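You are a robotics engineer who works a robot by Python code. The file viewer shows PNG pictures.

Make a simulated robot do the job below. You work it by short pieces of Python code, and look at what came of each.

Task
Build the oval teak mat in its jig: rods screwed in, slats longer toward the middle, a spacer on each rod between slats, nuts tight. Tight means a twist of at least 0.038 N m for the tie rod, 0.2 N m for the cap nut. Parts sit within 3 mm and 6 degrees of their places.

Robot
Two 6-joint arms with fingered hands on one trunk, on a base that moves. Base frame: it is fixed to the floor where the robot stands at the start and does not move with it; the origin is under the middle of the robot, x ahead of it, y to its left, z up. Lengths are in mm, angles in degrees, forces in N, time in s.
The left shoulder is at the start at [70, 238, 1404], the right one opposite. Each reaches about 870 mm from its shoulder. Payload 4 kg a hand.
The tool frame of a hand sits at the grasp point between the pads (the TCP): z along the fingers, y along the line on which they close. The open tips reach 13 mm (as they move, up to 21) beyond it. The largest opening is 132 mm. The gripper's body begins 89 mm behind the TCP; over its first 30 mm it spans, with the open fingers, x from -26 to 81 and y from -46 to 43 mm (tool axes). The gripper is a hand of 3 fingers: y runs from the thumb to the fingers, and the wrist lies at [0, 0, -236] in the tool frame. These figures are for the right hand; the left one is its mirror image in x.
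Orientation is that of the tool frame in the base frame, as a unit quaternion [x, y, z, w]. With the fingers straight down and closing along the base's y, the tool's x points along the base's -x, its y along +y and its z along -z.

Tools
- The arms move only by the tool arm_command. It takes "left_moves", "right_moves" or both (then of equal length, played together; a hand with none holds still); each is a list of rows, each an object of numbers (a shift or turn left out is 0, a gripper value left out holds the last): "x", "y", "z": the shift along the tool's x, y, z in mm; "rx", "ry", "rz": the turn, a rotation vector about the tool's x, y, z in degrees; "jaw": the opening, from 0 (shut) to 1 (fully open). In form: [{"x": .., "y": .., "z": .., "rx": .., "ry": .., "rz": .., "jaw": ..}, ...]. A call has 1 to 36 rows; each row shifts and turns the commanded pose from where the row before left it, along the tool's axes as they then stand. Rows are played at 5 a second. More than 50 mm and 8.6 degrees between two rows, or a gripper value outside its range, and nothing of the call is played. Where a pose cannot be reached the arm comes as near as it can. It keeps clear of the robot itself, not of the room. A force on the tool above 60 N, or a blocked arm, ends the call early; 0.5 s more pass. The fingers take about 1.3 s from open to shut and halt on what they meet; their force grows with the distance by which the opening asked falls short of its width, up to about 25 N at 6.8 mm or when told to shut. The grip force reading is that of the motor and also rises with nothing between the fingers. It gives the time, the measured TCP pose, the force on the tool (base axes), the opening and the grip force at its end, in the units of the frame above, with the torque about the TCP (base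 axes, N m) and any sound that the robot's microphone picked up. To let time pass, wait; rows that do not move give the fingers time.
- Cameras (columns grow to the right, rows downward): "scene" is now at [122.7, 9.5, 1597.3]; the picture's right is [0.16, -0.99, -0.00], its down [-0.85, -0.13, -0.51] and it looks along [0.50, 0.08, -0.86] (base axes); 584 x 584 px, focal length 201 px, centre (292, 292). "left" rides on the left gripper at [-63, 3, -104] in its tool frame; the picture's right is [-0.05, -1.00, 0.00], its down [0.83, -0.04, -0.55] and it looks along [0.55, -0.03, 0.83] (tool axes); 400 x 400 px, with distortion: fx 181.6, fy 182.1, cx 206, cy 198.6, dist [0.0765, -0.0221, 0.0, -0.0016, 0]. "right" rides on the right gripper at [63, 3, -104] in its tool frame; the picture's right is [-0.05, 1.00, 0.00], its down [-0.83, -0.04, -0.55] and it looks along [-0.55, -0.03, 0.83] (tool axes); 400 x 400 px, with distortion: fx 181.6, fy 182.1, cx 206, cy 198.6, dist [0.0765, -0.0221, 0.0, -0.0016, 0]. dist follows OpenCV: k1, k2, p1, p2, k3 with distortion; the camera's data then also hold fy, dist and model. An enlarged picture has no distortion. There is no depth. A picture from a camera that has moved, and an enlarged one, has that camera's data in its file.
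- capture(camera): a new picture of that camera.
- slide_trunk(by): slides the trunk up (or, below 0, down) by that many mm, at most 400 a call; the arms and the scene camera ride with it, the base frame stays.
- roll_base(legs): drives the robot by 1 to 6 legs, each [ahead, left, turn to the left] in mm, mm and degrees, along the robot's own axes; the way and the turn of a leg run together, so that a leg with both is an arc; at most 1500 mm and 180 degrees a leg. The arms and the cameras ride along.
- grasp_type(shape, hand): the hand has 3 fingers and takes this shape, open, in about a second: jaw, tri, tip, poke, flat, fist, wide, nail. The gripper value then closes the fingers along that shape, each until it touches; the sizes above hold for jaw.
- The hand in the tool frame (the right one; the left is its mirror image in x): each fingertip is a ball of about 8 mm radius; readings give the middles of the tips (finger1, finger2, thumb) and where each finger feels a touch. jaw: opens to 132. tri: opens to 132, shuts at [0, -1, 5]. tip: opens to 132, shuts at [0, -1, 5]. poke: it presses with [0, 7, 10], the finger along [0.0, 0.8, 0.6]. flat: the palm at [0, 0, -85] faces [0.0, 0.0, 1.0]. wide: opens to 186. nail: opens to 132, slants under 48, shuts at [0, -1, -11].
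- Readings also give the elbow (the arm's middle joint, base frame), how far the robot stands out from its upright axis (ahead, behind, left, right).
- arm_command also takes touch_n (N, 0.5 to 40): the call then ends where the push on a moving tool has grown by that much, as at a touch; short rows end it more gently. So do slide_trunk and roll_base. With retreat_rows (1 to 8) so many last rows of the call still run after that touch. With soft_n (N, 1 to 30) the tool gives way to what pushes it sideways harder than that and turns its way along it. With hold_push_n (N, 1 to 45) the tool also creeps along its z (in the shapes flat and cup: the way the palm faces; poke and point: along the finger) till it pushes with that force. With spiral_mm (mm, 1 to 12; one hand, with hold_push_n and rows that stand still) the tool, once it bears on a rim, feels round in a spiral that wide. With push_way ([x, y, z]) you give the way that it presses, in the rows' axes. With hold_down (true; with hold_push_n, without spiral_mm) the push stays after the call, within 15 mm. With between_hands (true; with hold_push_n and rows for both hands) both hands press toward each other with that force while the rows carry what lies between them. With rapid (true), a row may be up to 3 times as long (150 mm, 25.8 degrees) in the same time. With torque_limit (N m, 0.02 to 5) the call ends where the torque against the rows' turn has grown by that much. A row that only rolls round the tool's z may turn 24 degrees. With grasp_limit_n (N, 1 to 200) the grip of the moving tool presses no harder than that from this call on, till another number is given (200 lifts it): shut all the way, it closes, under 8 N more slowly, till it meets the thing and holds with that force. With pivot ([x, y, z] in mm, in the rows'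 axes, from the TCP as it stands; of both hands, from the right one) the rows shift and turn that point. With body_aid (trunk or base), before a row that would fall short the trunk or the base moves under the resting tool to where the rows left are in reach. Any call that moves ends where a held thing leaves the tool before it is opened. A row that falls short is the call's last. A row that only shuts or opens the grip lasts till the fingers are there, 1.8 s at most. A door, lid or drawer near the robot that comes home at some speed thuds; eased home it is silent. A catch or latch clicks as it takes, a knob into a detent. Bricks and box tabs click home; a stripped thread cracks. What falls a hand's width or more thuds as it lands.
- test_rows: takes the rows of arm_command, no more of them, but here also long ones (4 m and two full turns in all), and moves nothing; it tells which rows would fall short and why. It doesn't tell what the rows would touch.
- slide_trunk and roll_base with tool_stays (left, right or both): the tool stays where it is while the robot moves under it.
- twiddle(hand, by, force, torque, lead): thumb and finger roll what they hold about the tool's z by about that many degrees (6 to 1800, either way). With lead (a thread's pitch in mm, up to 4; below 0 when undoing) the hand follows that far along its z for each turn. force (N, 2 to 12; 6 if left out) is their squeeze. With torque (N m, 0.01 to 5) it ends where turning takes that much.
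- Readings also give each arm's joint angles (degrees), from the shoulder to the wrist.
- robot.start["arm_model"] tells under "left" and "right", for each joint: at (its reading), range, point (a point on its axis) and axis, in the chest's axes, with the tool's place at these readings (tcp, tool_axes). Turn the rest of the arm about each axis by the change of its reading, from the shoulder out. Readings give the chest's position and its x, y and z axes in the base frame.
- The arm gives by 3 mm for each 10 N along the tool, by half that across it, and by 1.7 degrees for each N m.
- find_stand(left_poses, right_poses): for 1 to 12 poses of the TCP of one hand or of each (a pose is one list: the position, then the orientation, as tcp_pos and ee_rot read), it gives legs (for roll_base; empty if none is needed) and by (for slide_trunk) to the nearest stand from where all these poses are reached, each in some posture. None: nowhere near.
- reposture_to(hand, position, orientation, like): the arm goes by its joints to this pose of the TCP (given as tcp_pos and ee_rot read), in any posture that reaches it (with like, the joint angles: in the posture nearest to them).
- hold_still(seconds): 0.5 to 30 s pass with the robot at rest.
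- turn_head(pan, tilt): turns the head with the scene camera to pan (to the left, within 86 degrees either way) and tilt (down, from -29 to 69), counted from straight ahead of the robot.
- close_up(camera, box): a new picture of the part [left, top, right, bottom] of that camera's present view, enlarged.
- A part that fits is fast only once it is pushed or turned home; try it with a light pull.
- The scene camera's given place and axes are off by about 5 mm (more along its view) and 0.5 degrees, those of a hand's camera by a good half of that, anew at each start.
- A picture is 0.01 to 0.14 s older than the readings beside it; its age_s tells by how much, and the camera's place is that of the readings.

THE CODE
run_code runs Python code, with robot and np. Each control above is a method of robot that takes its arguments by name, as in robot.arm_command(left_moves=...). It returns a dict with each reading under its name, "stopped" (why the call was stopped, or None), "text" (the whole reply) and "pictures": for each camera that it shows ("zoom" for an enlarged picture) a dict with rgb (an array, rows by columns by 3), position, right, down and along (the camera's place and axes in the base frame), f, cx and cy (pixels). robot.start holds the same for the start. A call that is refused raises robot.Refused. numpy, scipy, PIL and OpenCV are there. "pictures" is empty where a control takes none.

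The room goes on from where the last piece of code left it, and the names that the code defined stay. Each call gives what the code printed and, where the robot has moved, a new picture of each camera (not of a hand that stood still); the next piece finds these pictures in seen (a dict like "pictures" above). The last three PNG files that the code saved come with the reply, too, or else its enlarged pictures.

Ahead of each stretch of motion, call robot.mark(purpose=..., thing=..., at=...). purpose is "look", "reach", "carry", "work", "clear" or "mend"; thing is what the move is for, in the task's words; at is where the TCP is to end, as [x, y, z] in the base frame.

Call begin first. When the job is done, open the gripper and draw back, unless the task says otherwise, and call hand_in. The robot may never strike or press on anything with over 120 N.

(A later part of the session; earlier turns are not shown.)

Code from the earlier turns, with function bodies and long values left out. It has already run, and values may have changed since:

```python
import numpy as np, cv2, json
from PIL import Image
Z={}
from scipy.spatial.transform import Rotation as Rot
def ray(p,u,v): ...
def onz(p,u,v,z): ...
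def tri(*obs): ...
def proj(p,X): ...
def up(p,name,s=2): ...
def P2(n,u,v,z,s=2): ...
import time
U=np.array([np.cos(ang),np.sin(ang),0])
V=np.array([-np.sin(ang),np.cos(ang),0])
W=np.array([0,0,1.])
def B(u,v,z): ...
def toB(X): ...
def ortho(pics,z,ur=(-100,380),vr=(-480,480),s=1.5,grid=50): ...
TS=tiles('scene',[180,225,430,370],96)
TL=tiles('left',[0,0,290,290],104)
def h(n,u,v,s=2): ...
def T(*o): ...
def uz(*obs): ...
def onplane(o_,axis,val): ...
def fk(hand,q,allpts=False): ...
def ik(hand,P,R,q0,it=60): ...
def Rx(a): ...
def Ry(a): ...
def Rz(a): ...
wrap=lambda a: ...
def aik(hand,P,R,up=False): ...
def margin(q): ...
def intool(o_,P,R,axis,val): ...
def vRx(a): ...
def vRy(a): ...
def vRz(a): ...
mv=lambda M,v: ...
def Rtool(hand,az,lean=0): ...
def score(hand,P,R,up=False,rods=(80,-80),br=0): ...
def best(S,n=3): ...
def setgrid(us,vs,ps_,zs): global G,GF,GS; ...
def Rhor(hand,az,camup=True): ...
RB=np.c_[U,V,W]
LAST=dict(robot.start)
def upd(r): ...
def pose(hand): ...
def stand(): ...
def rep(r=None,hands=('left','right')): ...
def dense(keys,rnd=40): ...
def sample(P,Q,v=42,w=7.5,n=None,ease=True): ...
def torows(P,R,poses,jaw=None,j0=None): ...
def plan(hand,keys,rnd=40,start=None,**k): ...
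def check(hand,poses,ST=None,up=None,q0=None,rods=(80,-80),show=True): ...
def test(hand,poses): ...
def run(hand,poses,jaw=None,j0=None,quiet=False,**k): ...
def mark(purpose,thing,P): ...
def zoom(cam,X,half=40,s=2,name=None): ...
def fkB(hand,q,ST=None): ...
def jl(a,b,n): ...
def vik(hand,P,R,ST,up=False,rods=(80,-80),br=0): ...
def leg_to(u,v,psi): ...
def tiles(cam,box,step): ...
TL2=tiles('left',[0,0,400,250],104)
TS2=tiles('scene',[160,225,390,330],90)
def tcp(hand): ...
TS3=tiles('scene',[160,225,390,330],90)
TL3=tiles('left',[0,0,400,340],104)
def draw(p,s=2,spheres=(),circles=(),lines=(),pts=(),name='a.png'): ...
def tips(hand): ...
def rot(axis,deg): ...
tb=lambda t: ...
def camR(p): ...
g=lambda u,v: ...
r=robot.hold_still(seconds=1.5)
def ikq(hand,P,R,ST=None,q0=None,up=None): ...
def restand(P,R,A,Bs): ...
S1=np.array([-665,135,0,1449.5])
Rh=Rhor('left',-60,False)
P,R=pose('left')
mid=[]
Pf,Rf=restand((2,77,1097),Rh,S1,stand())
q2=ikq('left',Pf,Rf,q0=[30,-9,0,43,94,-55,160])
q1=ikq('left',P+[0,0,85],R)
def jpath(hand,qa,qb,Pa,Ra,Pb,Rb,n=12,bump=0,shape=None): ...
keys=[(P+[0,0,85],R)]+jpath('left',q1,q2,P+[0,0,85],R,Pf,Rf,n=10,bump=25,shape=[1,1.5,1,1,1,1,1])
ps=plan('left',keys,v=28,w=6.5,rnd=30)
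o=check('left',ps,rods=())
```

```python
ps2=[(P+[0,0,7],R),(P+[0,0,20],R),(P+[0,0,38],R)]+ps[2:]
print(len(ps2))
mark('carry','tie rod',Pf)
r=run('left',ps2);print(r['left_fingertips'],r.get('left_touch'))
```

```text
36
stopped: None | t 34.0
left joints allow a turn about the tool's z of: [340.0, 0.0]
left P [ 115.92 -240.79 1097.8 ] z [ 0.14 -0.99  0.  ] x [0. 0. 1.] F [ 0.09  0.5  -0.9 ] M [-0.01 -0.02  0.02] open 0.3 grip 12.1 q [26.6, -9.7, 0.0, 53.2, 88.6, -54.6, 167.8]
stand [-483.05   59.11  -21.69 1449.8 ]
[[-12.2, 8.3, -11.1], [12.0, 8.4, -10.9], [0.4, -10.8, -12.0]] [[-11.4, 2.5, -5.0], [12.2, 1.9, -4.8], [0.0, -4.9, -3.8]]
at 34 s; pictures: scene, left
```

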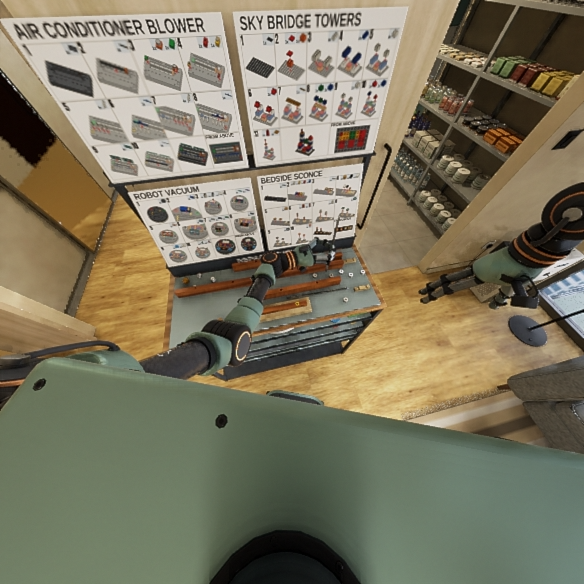

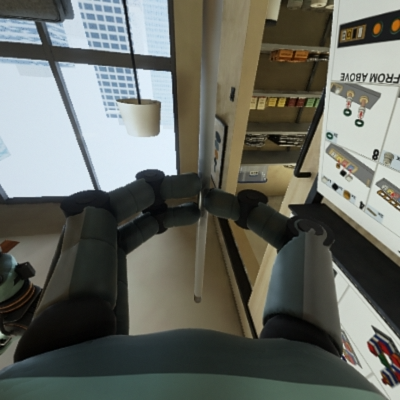

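```python
lg=leg_to(*S1[:3]);print(lg)
mark('carry','tie rod',(2,77,1097))
r=robot.roll_base(legs=[lg]);rep(r);print(r.get('left_touch'))
zoom('scene',(0,80,1050),60,name='a.png');
```

```text
[-194.1319361035421, 40.54743798942443, 21.689064964615802]
stopped: None | t 36.2
left P [  -0.2    80.68 1098.3 ] z [ 0.5  -0.86  0.01] x [-0.    0.01  1.  ] F [ 0.61  0.19 -1.3 ] M [-0.01  0.    0.  ] open 0.3 grip 12.4 q [26.6, -9.7, 0.0, 53.1, 88.7, -54.6, 167.7]
right P [-263.45 -189.67 1249.8 ] z [ 0.  0. -1.] x [-1.  0.  0.] F [-0.24 -0.33 -0.5 ] M [-0.03  0.    0.  ] open 131.6 grip 0.0 q [-16.8, 146.0, 0.0, 126.1, -48.5, 45.5, 117.4]
stand [-660.5   141.95    0.01 1448.6 ]
[[-11.0, 2.5, -5.4], [12.3, 2.2, -4.5], [-0.1, -5.1, -4.4]]
at 36 s; pictures: scene, right, left, a.png
```

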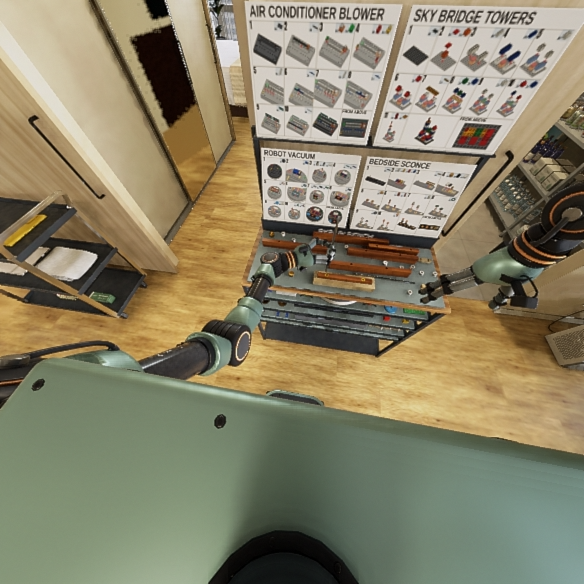

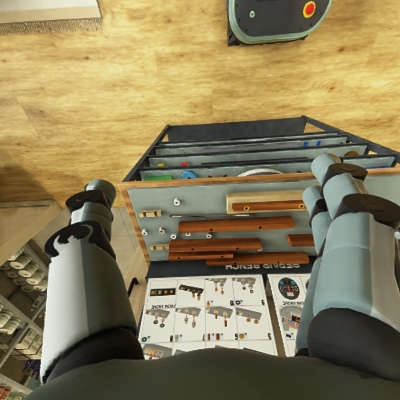

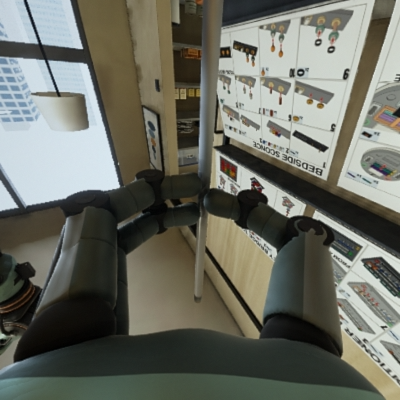

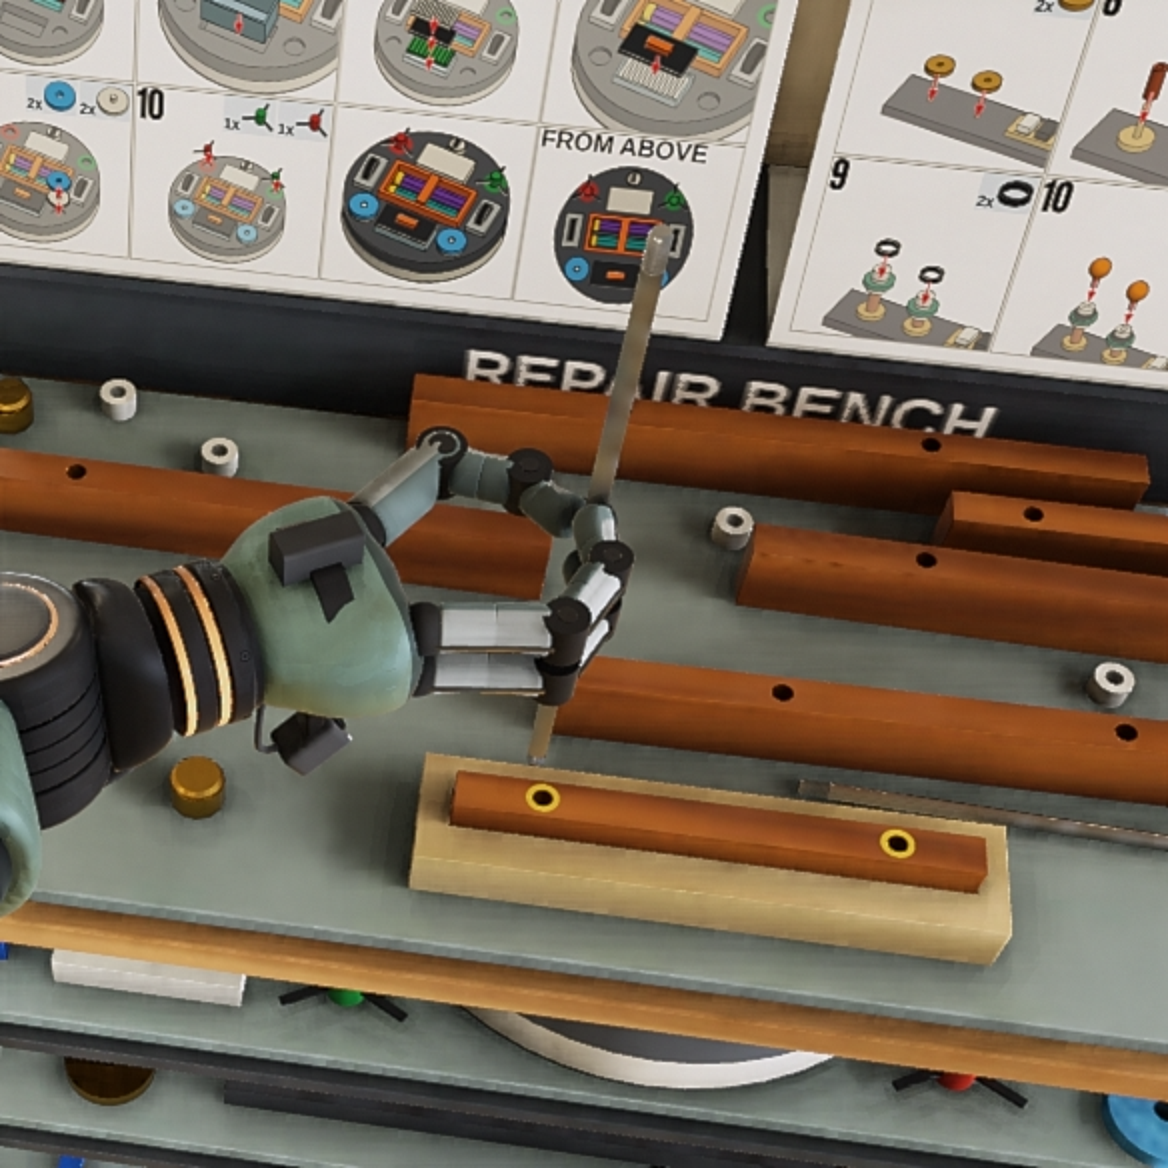

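```python
def quatB(R): return [float(x) for x in Rot.from_matrix(RB@R).as_quat()]
Pi,Ri=np.array([-20,-210,1235.]),Rtool('right',20,12)
qi=ikq('right',Pi,Ri,q0=[60,10,0,50,0,-105,-90],up=False);print(qi)
for pz in ((0,10,1228),(0,80,1228),(0,80,1190)):
    print(ikq('right',pz,Rtool('right',45),q0=qi,up=False))
qa=np.array(LAST['right_joint angles'])
for qb in (qi,):
    for t in np.linspace(0,1,9): print(fkB('right',qa+(qb-qa)*t)[0])
```

```text
[  53.2    17.74    0.     74.92   19.39 -117.71 -112.58]
[  65.79  -11.21    0.     50.6    -5.12 -116.71 -127.05]
[  70.07  -17.7     0.     40.95   -6.4  -111.78 -120.68]
[  66.48  -17.68    0.     40.79   -7.33 -108.12 -120.99]
[-263.49 -183.6  1250.71]
[-133.92 -149.72 1345.41]
[ -49.62 -203.84 1492.78]
[ -32.5  -336.4  1601.66]
[ -53.86 -485.74 1604.32]
[ -66.05 -572.06 1501.89]
[ -46.79 -543.01 1359.05]
[ -17.39 -403.26 1255.67]
[ -20. -210. 1235.]
at 36 s; pictures: none, as the robot has not moved
```

```python
Pi,Ri=np.array([10,-200,1215.]),Rtool('right',15,20)
qi=ikq('right',Pi,Ri,q0=[60,10,0,50,0,-105,-90],up=False);print(qi)
mark('reach','tie rod',Pi)
r=robot.reposture_to(hand='right',position=[float(x) for x in B(*Pi)],orientation=quatB(Ri),like=[float(x) for x in qi]);rep(r)
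r=robot.grasp_type(shape='tip',hand='right');upd(r);print(r['right_fingertips'],r.get('left_touch'))
```

```text
[  49.55   17.16    0.     76.05   20.74 -107.09 -106.84]
stopped: None | t 44.3
left P [   1.25   80.54 1097.2 ] z [ 0.5  -0.86  0.01] x [-0.    0.01  1.  ] F [-0.45  0.5  -1.  ] M [ 0.    0.   -0.02] open 0.3 grip 11.8 q [26.3, -9.7, 0.0, 53.6, 88.5, -54.6, 167.9]
right P [  11.11 -200.72 1215.5 ] z [ 0.33  0.09 -0.94] x [-0.91 -0.24 -0.34] F [ 0.43  0.8  -0.7 ] M [-0.01  0.    0.02] open 131.7 grip 0.1 q [49.2, 16.6, 0.0, 77.8, 20.5, -108.0, -106.1]
stand [-660.41  141.91    0.01 1450.  ]
[[12.4, 74.2, 5.2], [-12.0, 73.9, 4.9], [-0.1, -74.9, 4.4]] [[-11.7, 1.3, -5.4], [10.2, 1.0, -5.6], [-0.2, -5.3, -3.5]]
at 45 s; pictures: scene, right, left
```

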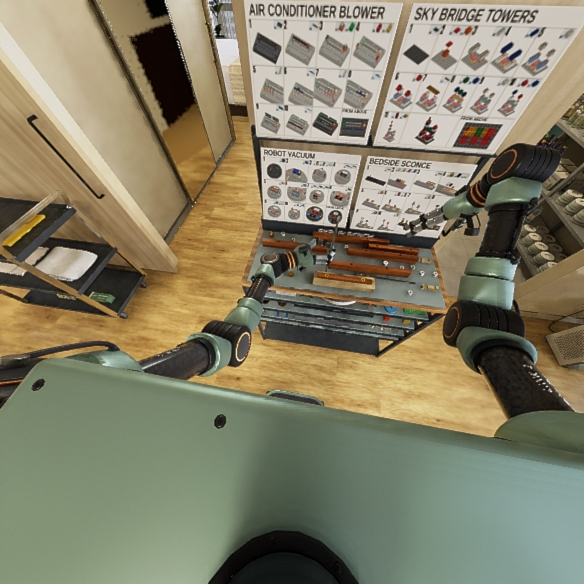

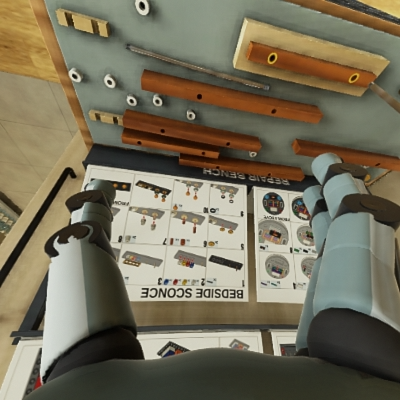

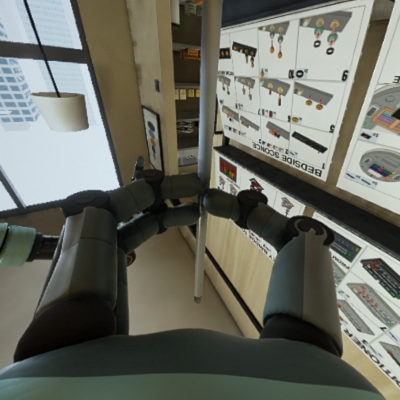

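```python
Z['a1']=zoom('right',(0,82,925),30,name='a.png')
Z['a2']=zoom('scene',(0,82,925),24,name='b.png')
TR1=tiles('right',[50,0,400,200],104);Image.fromarray(ortho(TR1,911)).save('c.png')
```

```text
at 45 s; pictures: a.png, b.png, c.png
```

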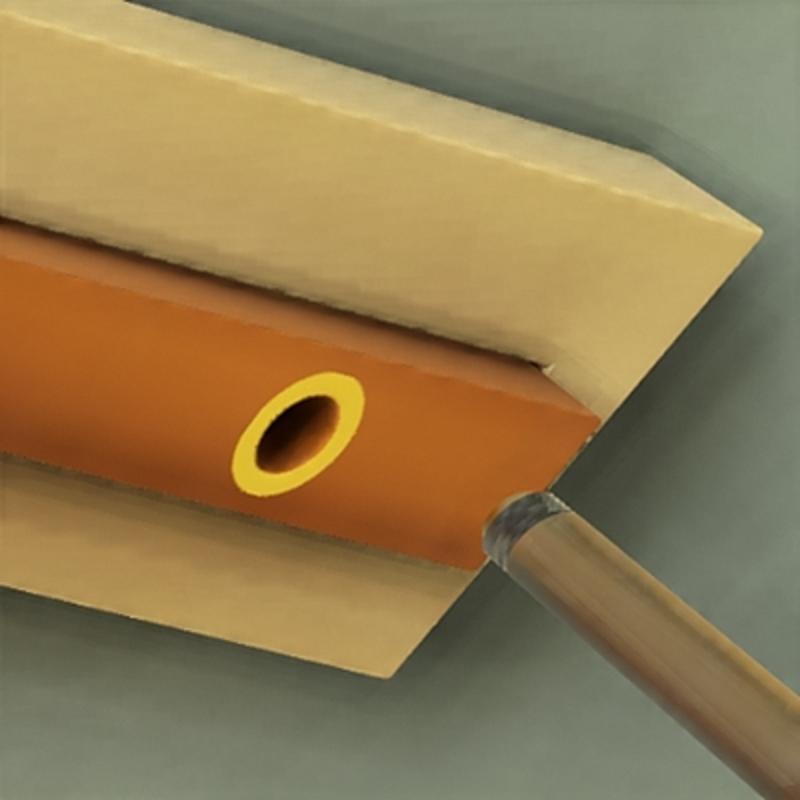

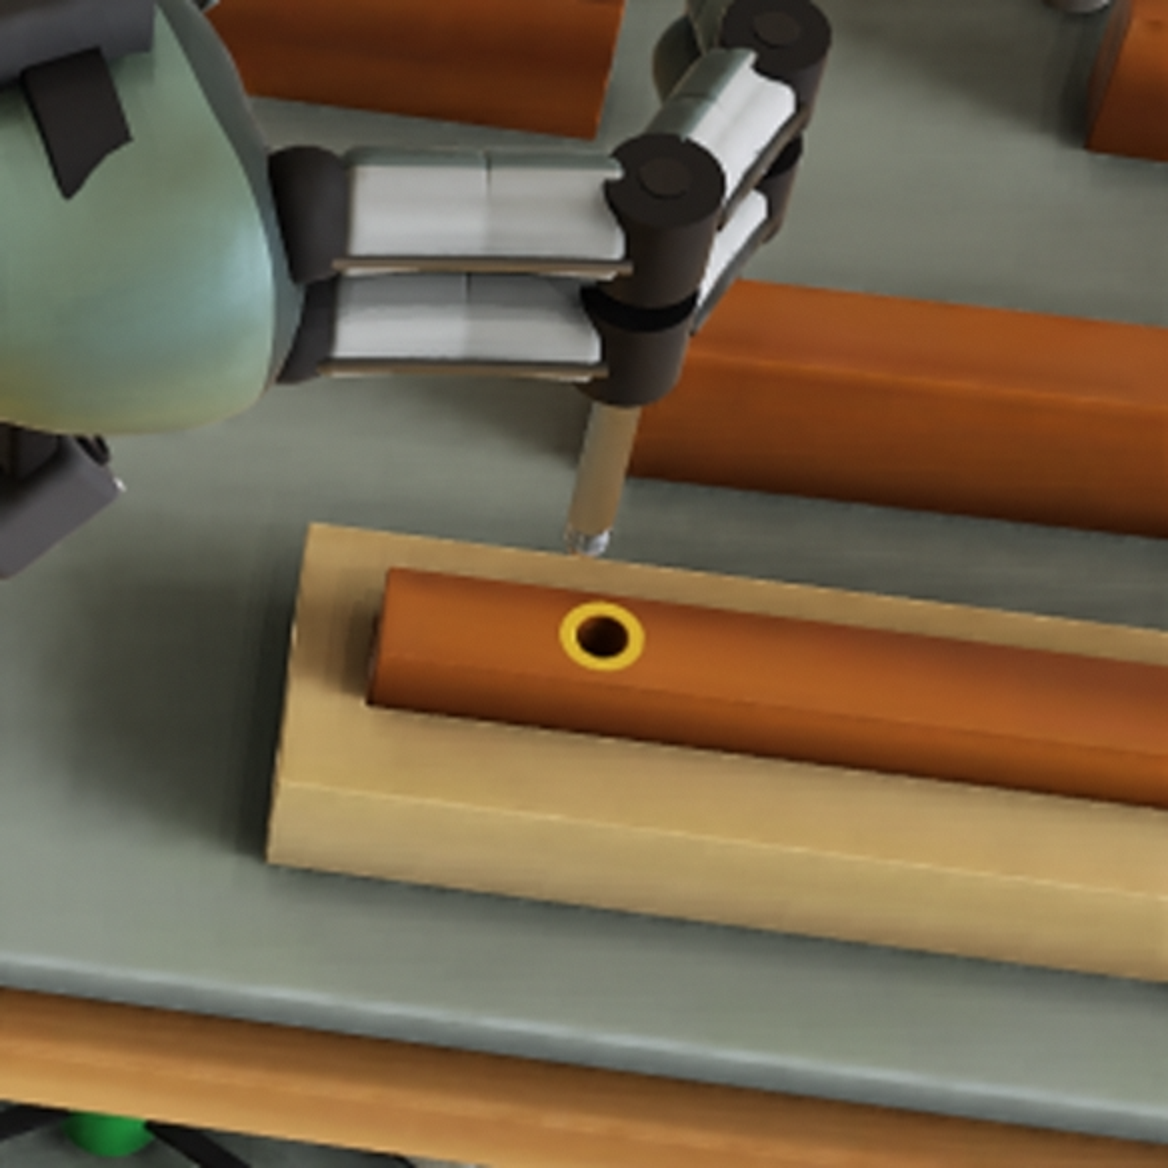

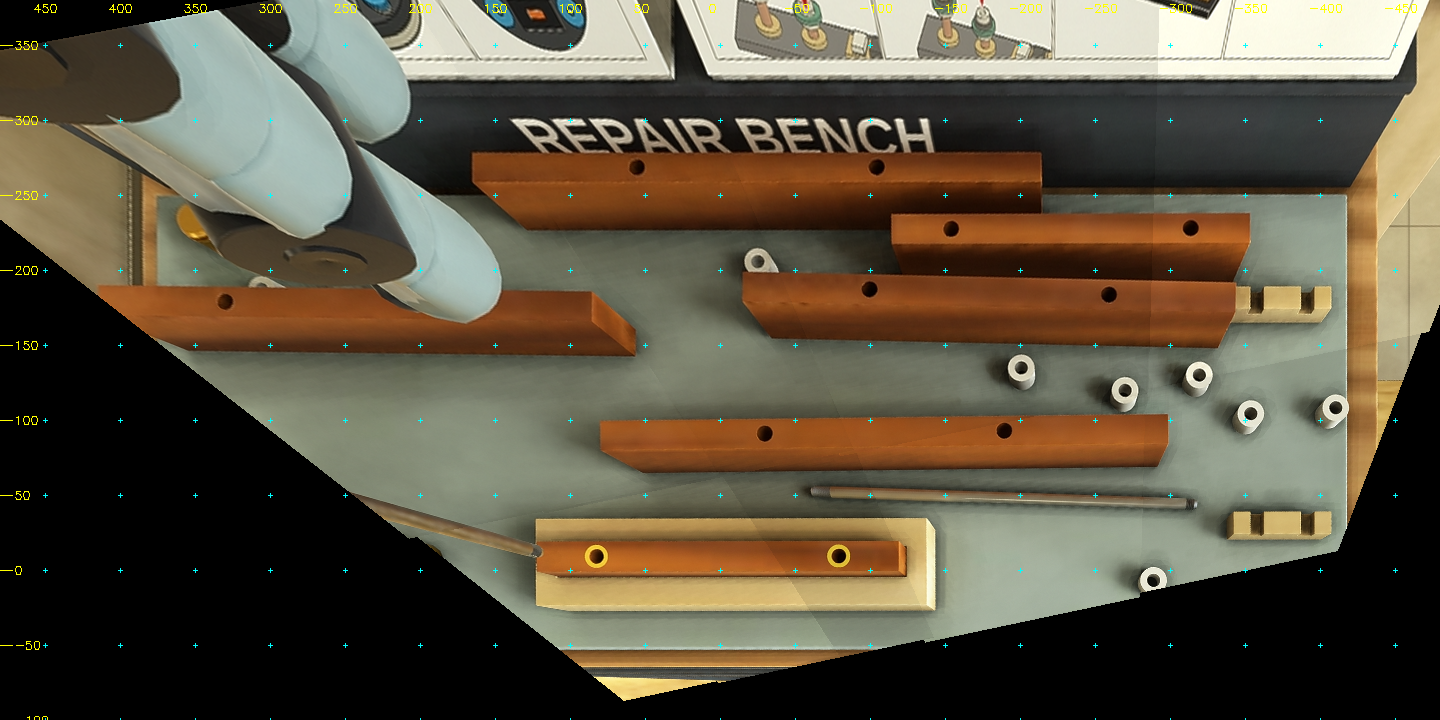

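```python
from scipy.optimize import least_squares
from scipy.ndimage import map_coordinates, gaussian_filter
def patch(p,c,half=14,s=8):
    a=np.arange(-half*s,half*s+1)/s;VV,UU=np.meshgrid(-a,-a)
    X=B(*c)+UU.reshape(-1,1)*U+VV.reshape(-1,1)*V
    if ((X-p['position'])@p['along']).min()<=0: return None
    q=proj(p,X).astype(np.float32).reshape(len(a),len(a),2);n=p['rgb'].shape[0]
    ok=((q>=0)&(q<=n-1)).all(-1)
    if not ok[len(a)//2,len(a)//2]: return None
    return cv2.remap(p['rgb'],q[...,0],q[...,1],cv2.INTER_CUBIC,borderMode=cv2.BORDER_REPLICATE).astype(float),ok
def findring(pics,c,kind,search=9,s=8):
    """centre of a level ring near c (bench frame), in the plane z=c[2]"""
    half=search+12;acc=None
    for p in pics:
        r=patch(p,c,half,s)
        if r is None: continue
        if acc is None: acc,okk,pp=r[0].copy(),r[1].copy(),p
        else: m=r[1]&~okk;acc[m]=r[0][m];okk|=r[1]
    if acc is None: return None
    R_,G_,B_=acc[...,0],acc[...,1],acc[...,2]
    if kind=='insert': f=G_;spec=[(7.6,-1),(4.9,1)]
    elif kind=='spacer': f=(R_+G_+B_)/3;spec=[(9.9,-1),(4.8,1)]
    else: f=R_;spec=[(5.5,1)]
    f=np.log(gaussian_filter(f,2)+15);gy,gx=np.gradient(f*s)
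    t=np.linspace(0,2*np.pi,48,endpoint=False);cs,sn=np.cos(t),np.sin(t);n0=half*s
    def sc(x,y):
        tot=0
        for r,sg in spec:
            xx=x[...,None]+r*s*cs;yy=y[...,None]+r*s*sn
            g=sg*(map_coordinates(gx,[yy,xx],order=1)*cs+map_coordinates(gy,[yy,xx],order=1)*sn)
            tot=tot+(np.sign(g)*np.sqrt(np.abs(g))).mean(-1)
        return tot/len(spec)
    a=np.arange(-search*s,search*s+1,3.);X,Y=np.meshgrid(n0+a,n0+a);S=sc(X,Y);i=np.unravel_index(S.argmax(),S.shape)
    a=np.arange(-3,3.1,.3);X,Y=np.meshgrid(X[i]+a,Y[i]+a);S=sc(X,Y);i=np.unravel_index(S.argmax(),S.shape)
    x,y=X[i],Y[i]
    im=acc.clip(0,255).astype(np.uint8).copy()
    for r,_ in spec: cv2.circle(im,(int(x*16),int(y*16)),int(r*s*16),(0,255,0),1,cv2.LINE_AA,4)
    return np.array([c[0]-(y-n0)/s,c[1]-(x-n0)/s,c[2]]),S[i],im,pp
LM={'iL':((4,80,916),'insert'),'iR':((4,-80,916),'insert'),'A1':((87,-30,911),'hole'),'A2':((89,-190,911),'hole'),'B1':((184,-99,911),'hole'),'B2':((180,-259,911),'hole'),
 'C1':((224,-154,911),'hole'),'C2':((224,-314,911),'hole'),'D1':((265,55,911),'hole'),'D2':((265,-105,911),'hole'),
 's1':((-3,-294,884),'spacer'),'s2':((115,-424,884),'spacer'),'s3':((111,-362,884),'spacer'),'s4':((139,-325,884),'spacer'),'s5':((129,-273,884),'spacer'),'s6':((145,-200,884),'spacer'),
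 's7':((222,-11,884),'spacer'),'s8':((226,265,884),'spacer'),'s9':((262,327,884),'spacer')}
VIEWS=[('scene',TS),('scene',TS2),('scene',TS3),('left',TL),('left',TL2),('left',TL3),('right',[Z['r1'],Z['r4'],Z['r3']]),('right',TR1),('scene',tiles('scene',[240,215,440,310],90))]
OBS=[]
def observe(vi,names=None,search=11,thr=.42,show=None):
    cam,pics=VIEWS[vi];ims=[]
    for n in names or LM:
        c,k=LM[n];r=findring(pics,c,k,search)
        if r is None: continue
        im=cv2.resize(r[2],(120,120),interpolation=cv2.INTER_AREA);cv2.putText(im,'%d %s %.2f'%(vi,n,r[1]),(2,10),0,.38,(0,255,255) if r[1]>thr else (255,0,0),1);ims.append(im)
        if r[1]>thr: OBS.append((vi,n,B(*r[0])))
    return ims
def sheet(ims,name='a.png',w=12):
    ims=list(ims)+[ims[0]*0]*(-len(ims)%w);Image.fromarray(np.vstack([np.hstack(ims[i:i+w]) for i in range(0,len(ims),w)])).save(name)
ims=[]
for vi in range(len(VIEWS)): ims+=observe(vi)
sheet(ims);print(len(OBS))
```

```text
111
at 45 s; pictures: a.png
```

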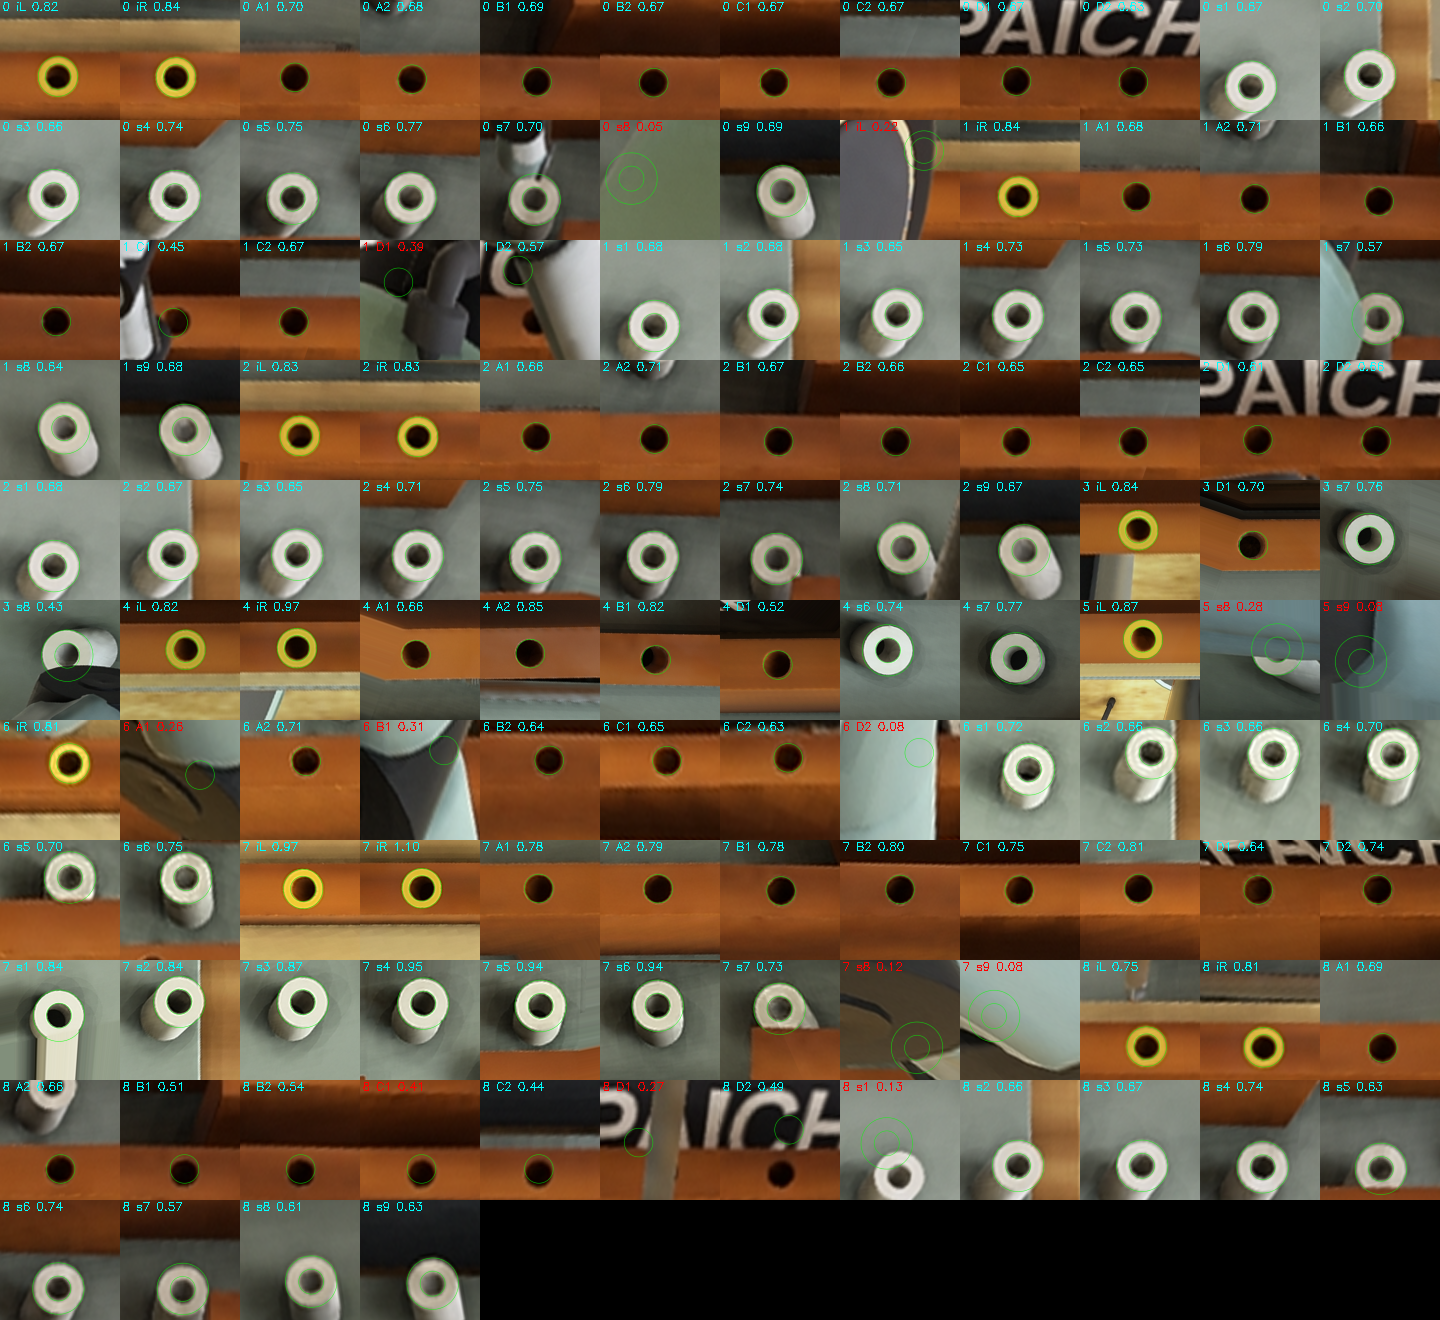

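```python
OBS.clear()
for vi in range(len(VIEWS)): observe(vi,thr=.6,search=14 if vi==8 else 11)
CAMS=['scene','left','right'];CAL={c:np.zeros(6) for c in CAMS}
def ba(extra=None,show=True):
    names=sorted({o[1] for o in OBS});vis=sorted({o[0] for o in OBS});nl=len(names)
    base={vi:(np.array(VIEWS[vi][1][0]['position'],float),camR(VIEWS[vi][1][0])) for vi in vis}
    base={vi:(o,Rot.from_matrix(R).as_matrix()) for vi,(o,R) in base.items()}
    dirs=[base[vi][1].T@(X-base[vi][0])/np.linalg.norm(X-base[vi][0]) for vi,n,X in OBS]
    kinds={'insert':0,'hole':1,'spacer':2}
    def un(x): return x[:18].reshape(3,6),x[18:21],x[21:21+3*nl].reshape(nl,3),x[21+3*nl:].reshape(-1,6)
    def res(x):
        C,zk,Ls,Vn=un(x);r=[]
        cp={}
        for j,vi in enumerate(vis):
            o,R=base[vi];c=C[CAMS.index(VIEWS[vi][0])]+Vn[j];cp[vi]=(o+R@c[:3],R@Rot.from_rotvec(np.radians(c[3:])).as_matrix())
        for (vi,n,X),d in zip(OBS,dirs):
            o,R=cp[vi];w=R.T@(B(*Ls[names.index(n)])-o);dist=np.linalg.norm(w);e=np.cross(d,w);r+=list(e/(0.12+dist*.0003))
        r+=list((C/np.array([[5,5,8,.5,.5,.5],[3,3,4,.3,.3,.3],[3,3,4,.3,.3,.3]])).ravel())
        r+=list((Vn/np.array([.8,.8,.8,.1,.1,.1])).ravel())
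        for i,n in enumerate(names):
            if n not in FREEZ: r.append((Ls[i,2]-zk[kinds[LM[n][1]]])/.1)
        r.append((zk[1]-911)/1.)
        for a,b in (('iL','iR'),('A1','A2'),('B1','B2'),('C1','C2'),('D1','D2'),('E1','E2')):
            if a in names and b in names: r.append((np.linalg.norm(Ls[names.index(a)]-Ls[names.index(b)])-160)/.2)
        return np.array(r)
    x0=np.r_[np.array([CAL[c] for c in CAMS]).ravel(),916,911,884,np.array([LM[n][0] for n in names],float).ravel(),np.zeros(6*len(vis))]
    s=least_squares(res,x0,loss='soft_l1',f_scale=2.,x_scale='jac',max_nfev=30);C,zk,Ls,Vn=un(s.x)
    for c,v in zip(CAMS,C): CAL[c]=v
    for n,l in zip(names,Ls): LM[n]=(l,LM[n][1])
    sd=np.sqrt(np.diag(np.linalg.pinv(s.jac.T@s.jac)))
    if show:
        print('rms',np.sqrt((s.fun[:3*len(OBS)]**2).mean()*1.5),'z',zk,sd[18:21]);print(C,'\n',sd[:18].reshape(3,6));print({n:l.round(1).tolist() for n,l in zip(names,Ls)});print('view noise rms',np.sqrt((Vn**2).mean(0)))
FREEZ=set()
t=time.time();ba();print(time.time()-t)
```

```text
rms 0.20502025569304058 z [914.8  910.73 882.55] [0.98 0.93 0.96]
[[ 1.25 -4.11  1.92  0.24  0.02 -0.38]
 [ 2.56 -0.87 -4.26  0.03  0.07 -0.06]
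 [-2.09 -0.68 -1.65  0.17  0.11 -0.17]] 
 [[1.56 1.69 1.31 0.11 0.1  0.13]
 [1.18 1.13 1.04 0.16 0.16 0.15]
 [1.27 1.29 1.19 0.12 0.13 0.13]]
{'A1': [89.1, -31.7, 910.7], 'A2': [91.7, -191.8, 910.7], 'B1': [185.5, -101.5, 910.7], 'B2': [182.8, -261.4, 910.7], 'C1': [226.1, -155.7, 910.7], 'C2': [227.5, -315.8, 910.7], 'D1': [266.0, 53.9, 910.7], 'D2': [267.2, -106.0, 910.7], 'iL': [5.6, 77.0, 914.8], 'iR': [6.4, -83.0, 914.8], 's1': [-2.4, -297.1, 882.6], 's2': [122.0, -427.6, 882.5], 's3': [117.6, -366.5, 882.5], 's4': [145.1, -329.3, 882.6], 's5': [133.8, -276.0, 882.6], 's6': [149.6, -201.4, 882.5], 's7': [224.8, -12.1, 882.5], 's8': [230.5, 262.4, 882.5], 's9': [265.4, 324.4, 882.6]}
view noise rms [0.15 0.33 0.24 0.04 0.01 0.01]
23.287495374679565
at 45 s; pictures: none, as the robot has not moved
```

```python
ZT=870.7;ZB=914.8
def cal(p,cam):
    q=dict(p);R=Rot.from_matrix(camR(p)).as_matrix();c=CAL[cam];q['position']=np.array(p['position'],float)+R@c[:3];R=R@Rot.from_rotvec(np.radians(c[3:])).as_matrix()
    q['right'],q['down'],q['along']=R.T;q['raw']=p;return q
def H(p,u,v,s=2): return (p,(u+.5)/s-.5,(v+.5)/s-.5)
def onB(o_,z): return toB(onz(*o_,z))
l3,l4=cal(Z['l3'],'left'),cal(Z['l4'],'left')
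a=[onB(H(l3,*p),874.7) for p in [(230,424),(240,420),(330,397)]];b=[onB(H(l4,*p),874.7) for p in [(556,368),(538,376),(477,385)]]
print(a,b,'length',np.linalg.norm(a[0]-b[0]))
a1,a2=cal(Z['a1'],'right'),cal(Z['a2'],'scene')
print('insert',T(H(a1,298,434),H(a2,602,636)),onB(H(a1,298,434),ZB),onB(H(a2,602,636),ZB))
print('tip',T(H(a1,506,520),H(a2,587,548)))
Z['a3']=cal(zoom('scene',(0,82,1230),24),'scene');up(Z['a3'],'a.png')
Z['a4']=cal(robot.close_up(camera='left',box=[170,255,236,321])['pictures']['zoom'],'left');up(Z['a4'],'b.png')
Z['a5']=cal(robot.close_up(camera='left',box=[175,0,241,66])['pictures']['zoom'],'left');up(Z['a5'],'c.png')
```

```text
[array([116.77, 217.87, 874.7 ]), array([116.96, 216.3 , 874.7 ]), array([116.68, 203.39, 874.7 ])] [array([117.38, -65.85, 874.7 ]), array([117.02, -64.1 , 874.7 ]), array([117.97, -58.06, 874.7 ])] length 283.7249442680879
insert (array([  5.28,  77.08, 914.49]), [0.2, 0.2]) [  5.05  76.68 914.8 ] [  5.24  77.17 914.8 ]
tip (array([ -0.01,  84.46, 947.59]), [0.4, 0.4])
at 45 s; pictures: a.png, b.png, c.png
```

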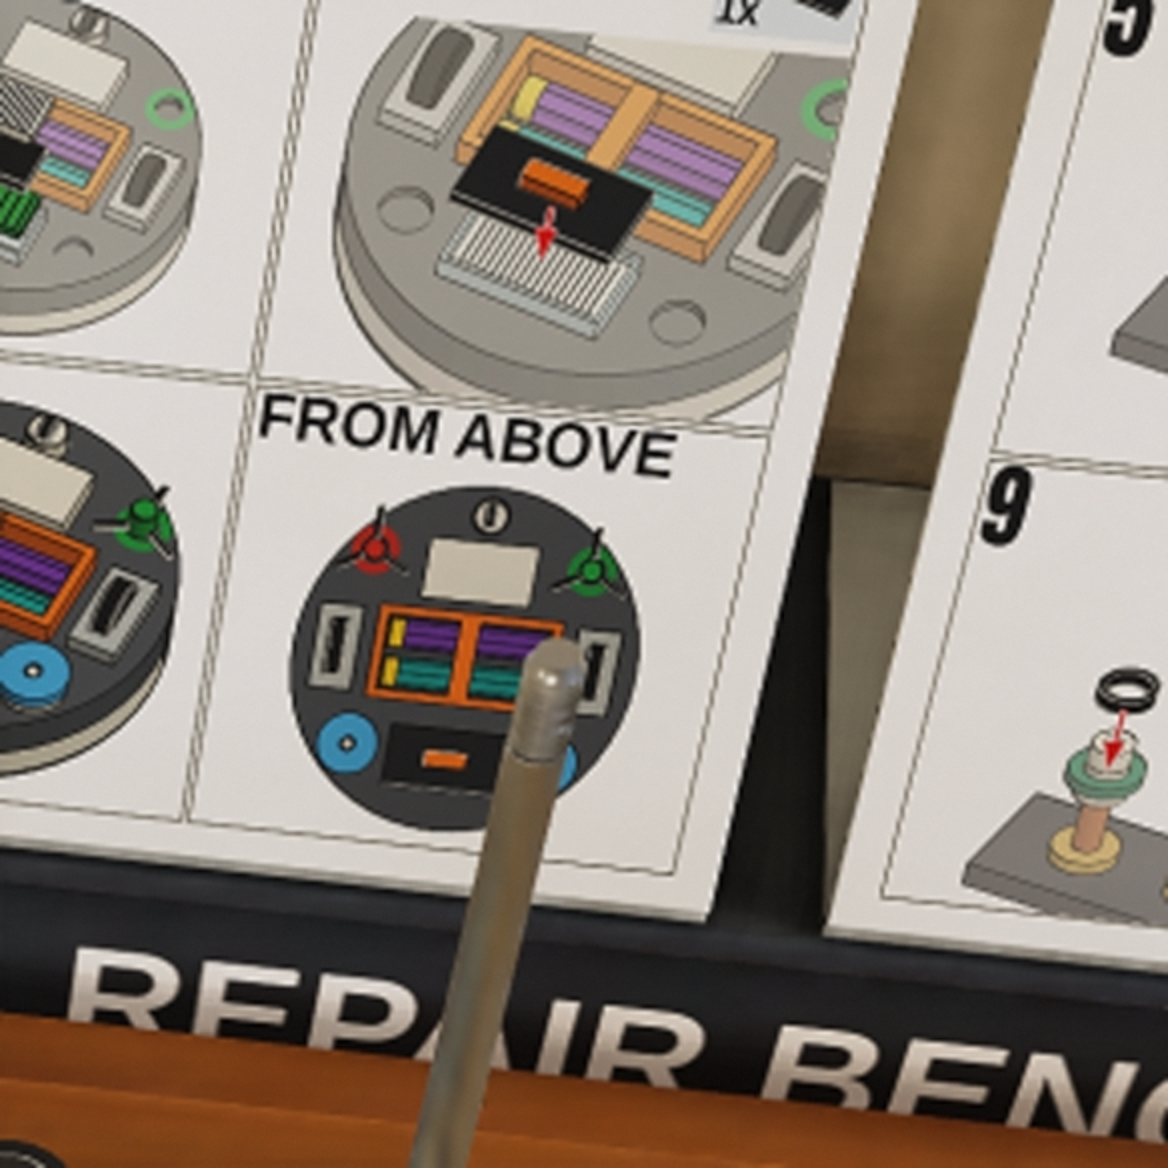

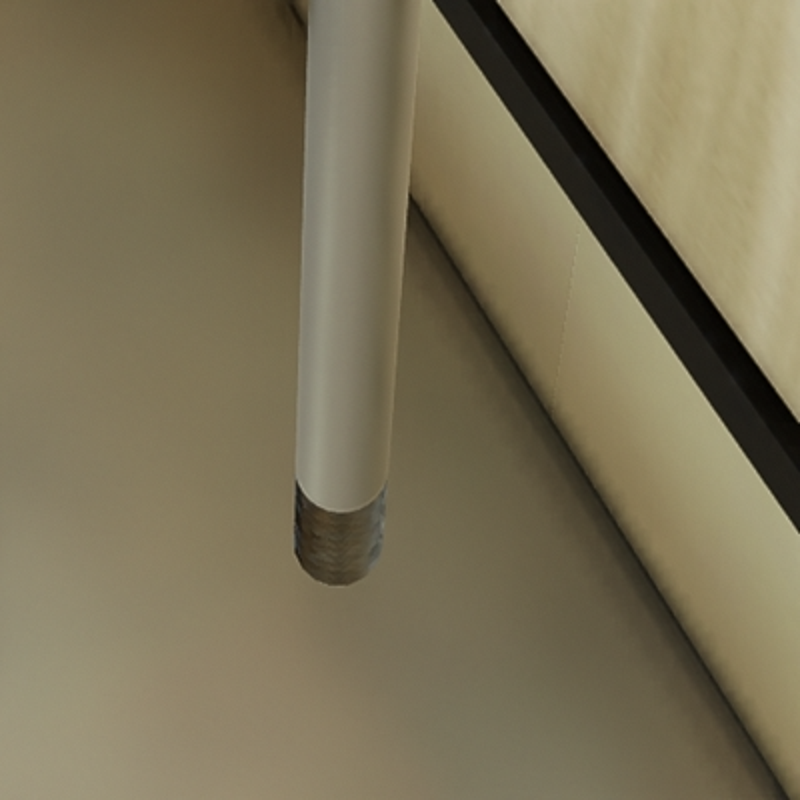

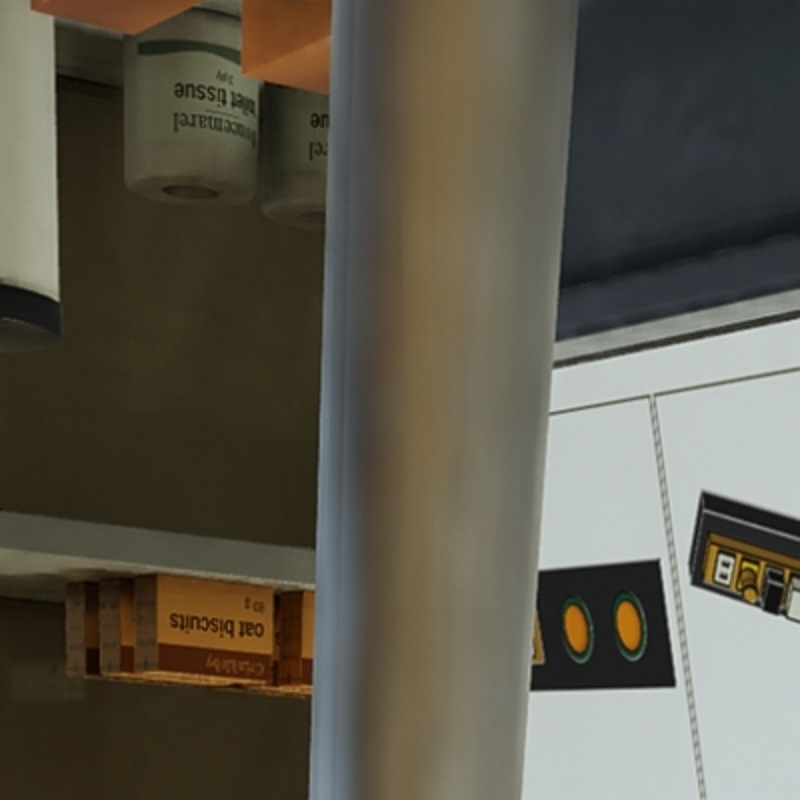

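```python
top,e=T(H(Z['a3'],552,664),H(Z['a4'],339,549));tip=T(H(a1,506,520),H(a2,587,548))[0];print(top,e,top-tip,np.linalg.norm(top-tip))
def planeN(*obs):
    ds=[ray(*o)[1] for o in obs];n=np.cross(ds[0],ds[1]);return RB.T@n/np.linalg.norm(n),toB(obs[0][0]['position'])
for n,o in (planeN(H(Z['a4'],340,500),H(Z['a5'],436,400)),planeN(H(Z['a3'],536,750),H(a2,592,525))):
    print('off plane',(top-o)@n,(tip-o)@n)
n,o=planeN(H(a1,539,541),H(a1,780,745));print('right plane',(top-o)@n,(tip-o)@n)
P,R=pose('left');print(R.T@(top-P),R.T@(tip-P))
```

```text
[   0.2    85.97 1226.17] [1.0, 1.0] [  0.22   1.51 278.58] 278.58414530749457
off plane 0.8470320926917757 1.1709780382929071
off plane -0.36918884126696255 0.09948536414318161
right plane 0.8952944319364537 0.24711093684090799
[128.98  -1.62  -4.84] [-149.6    -0.79   -4.51]
at 45 s; pictures: none, as the robot has not moved
```

```python
def run2(pl,pr,jl=None,jr=None,jl0=None,jr0=None,**k):
    n=max(len(pl),len(pr));rl=torows(*pose('left'),pl,jl,jl0);rr=torows(*pose('right'),pr,jr,jr0)
    rl+=[{}]*(n-len(rl));rr+=[{}]*(n-len(rr))
    if k.pop('test',False): print(robot.test_rows(left_moves=rl,right_moves=rr)['text'][:700]);return
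    r=robot.arm_command(left_moves=rl,right_moves=rr,**k);rep(r);return r
P,R=pose('left')
dR=rot([1,0,0],0.3);tip2=np.array([5.3,77.1,921.5])
Pn=tip2+dR@(P-tip);Rn=dR@R;print(Pn,tip2+dR@(top-tip))
pl_=plan('left',[(Pn,Rn)],v=10);check('left',pl_,rods=())
Rt=Rtool('right',45)
pr_=plan('right',[((8,-20,1228),Rtool('right',35,8)),((5.3,77,1224),Rt)],v=35,rnd=60);o=check('right',pr_,rods=());print(o)
run2(pl_,pr_,test=True)
```

```text
[   6.7    72.45 1071.09] [   5.52   77.15 1200.08]
left 5 rows; min margin 3.3 (row 0) clearance 66, max jump 4; end q [ 32. -10.   0.  39.  95. -54. 157.]
right 10 rows; min margin -0.4 (row 5) clearance 181, max jump 7; end q [  71.  -17.    0.   38.   -6. -110. -121.]
[[  11.1  -184.39 1216.71   50.29   14.9    75.59   18.63 -108.21 -107.96    6.79  212.12    2.11]
 [  10.49 -152.15 1218.92   51.8    10.45   74.63   14.73 -110.78 -110.43    4.22  203.37    4.44]
 [   9.88 -119.9  1221.14   53.43    6.04   72.96   10.86 -112.82 -112.87    2.18  195.86    4.41]
 [   9.28  -87.66 1223.35   55.23    1.73   70.51    7.16 -114.31 -115.19    0.69  189.89    4.3 ]
 [   8.66  -55.41 1225.47   57.25   -2.4    67.21    3.75 -115.2  -117.26   -0.2   185.58    4.13]
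 [   7.96  -23.12 1226.62   59.5    -6.4    62.9     0.51 -115.42 -119.     -0.42  182.66    4.31]
 [   7.17    9.2  1226.59   62.16  -10.21   57.29   -2.43 -114.85 -120.26    0.15  181.23    5.61]
 [   6.29   41.49 1225.46   65.53  -13.74   49.87   -4.76 -113.3  -120.91    1.7   181.49    7.42]
 [   5.61   65.7  1224.47   69.    -16.1    42.43   -5.71 -111.23 -120.9     3.77  183.05    7.44]
 [   5.3    77.   1224.     71.11  -17.11   38.03   -5.81 -109.82 -120.73    5.18  184.19    4.4 ]]
right hand would fall short: row 5 (row 5: joint 5 at its end (1 is at the shoulder); short by 11.0 mm and 1.0 degrees; another posture of the arm reaches the last pose; with body_aid the robot looks for a place from which the rows are in reach)
left fingertips at the last pose, as now bent (base frame): [[418.0, 50.0, 1059.0], [419.0, 49.0, 1083.0], [429.0, 65.0, 1071.0]]
right fingertips at the last pose, as now bent (base frame): [[353.0, 72.0, 1219.0], [362.0, 94.0, 1219.0], [495.0, 24.0, 1219.0]]
at 45 s; pictures: scene
```

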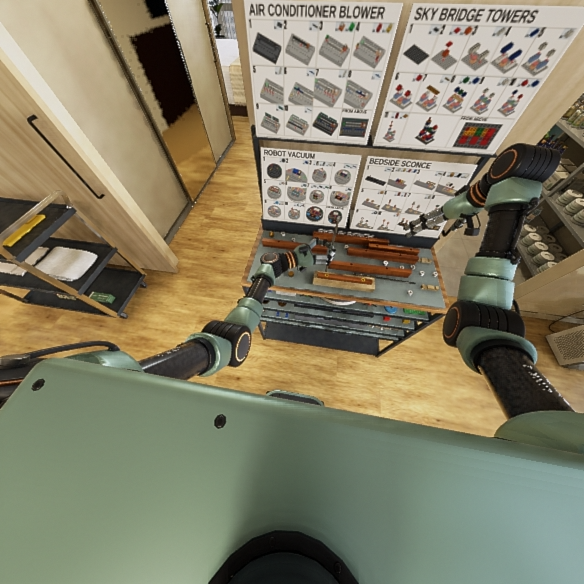

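```python
pr_=plan('right',[((12,-20,1222),Rtool('right',25,14)),((5.3,77,1224),Rt)],v=35,rnd=50);o=check('right',pr_,rods=())
run2(pl_,pr_,test=True)
mark('carry','tie rod',Pn)
r=run2(pl_,pr_,jr=30/132);print(r['right_fingertips'],r.get('left_touch'))
def Zc(cam,X,half,name=None,s=2):
    z=cal(zoom(cam,X,half),cam)
    if name: up(z,name,s)
    return z
b1=Zc('right',(5,77,920),25,'a.png');b2=Zc('scene',(5,77,920),20,'b.png',1)
```

```text
right 10 rows; min margin 1.8 (row 6) clearance 172, max jump 9; end q [  71.  -17.    0.   38.   -6. -110. -121.]
every row is in reach
left fingertips at the last pose, as now bent (base frame): [[418.0, 50.0, 1059.0], [419.0, 49.0, 1083.0], [429.0, 65.0, 1071.0]]
right fingertips at the last pose, as now bent (base frame): [[353.0, 72.0, 1219.0], [362.0, 94.0, 1219.0], [495.0, 24.0, 1220.0]]
stopped: None | t 48.4
left joints allow a turn about the tool's z of: [330.0, -10.0] right joints allow a turn about the tool's z of: [290.0, -50.0]
left P [   5.71   71.99 1071.6 ] z [ 0.5  -0.86 -0.  ] x [ 0. -0.  1.] F [-0.06  0.67 -2.  ] M [0.   0.03 0.01] open 0.3 grip 11.5 q [30.5, -9.9, 0.0, 42.4, 93.5, -54.0, 159.2]
right P [   3.26   79.09 1224.6 ] z [-0. -0. -1.] x [-0.7  -0.71  0.  ] F [-0.46  0.18 -0.4 ] M [-0.04 -0.01  0.  ] open 29.6 grip 0.1 q [70.1, -18.0, 0.0, 41.0, -6.5, -111.8, -120.7]
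stand [-660.41  141.91    0.01 1449.3 ]
[[12.0, 22.5, 4.8], [-12.6, 23.3, 5.1], [-0.1, -24.0, 3.7]] [[-11.8, 1.8, -5.8], [11.8, 1.3, -5.3], [-0.6, -5.1, -4.2]]
at 48 s; pictures: scene, right, left, a.png, b.png
```

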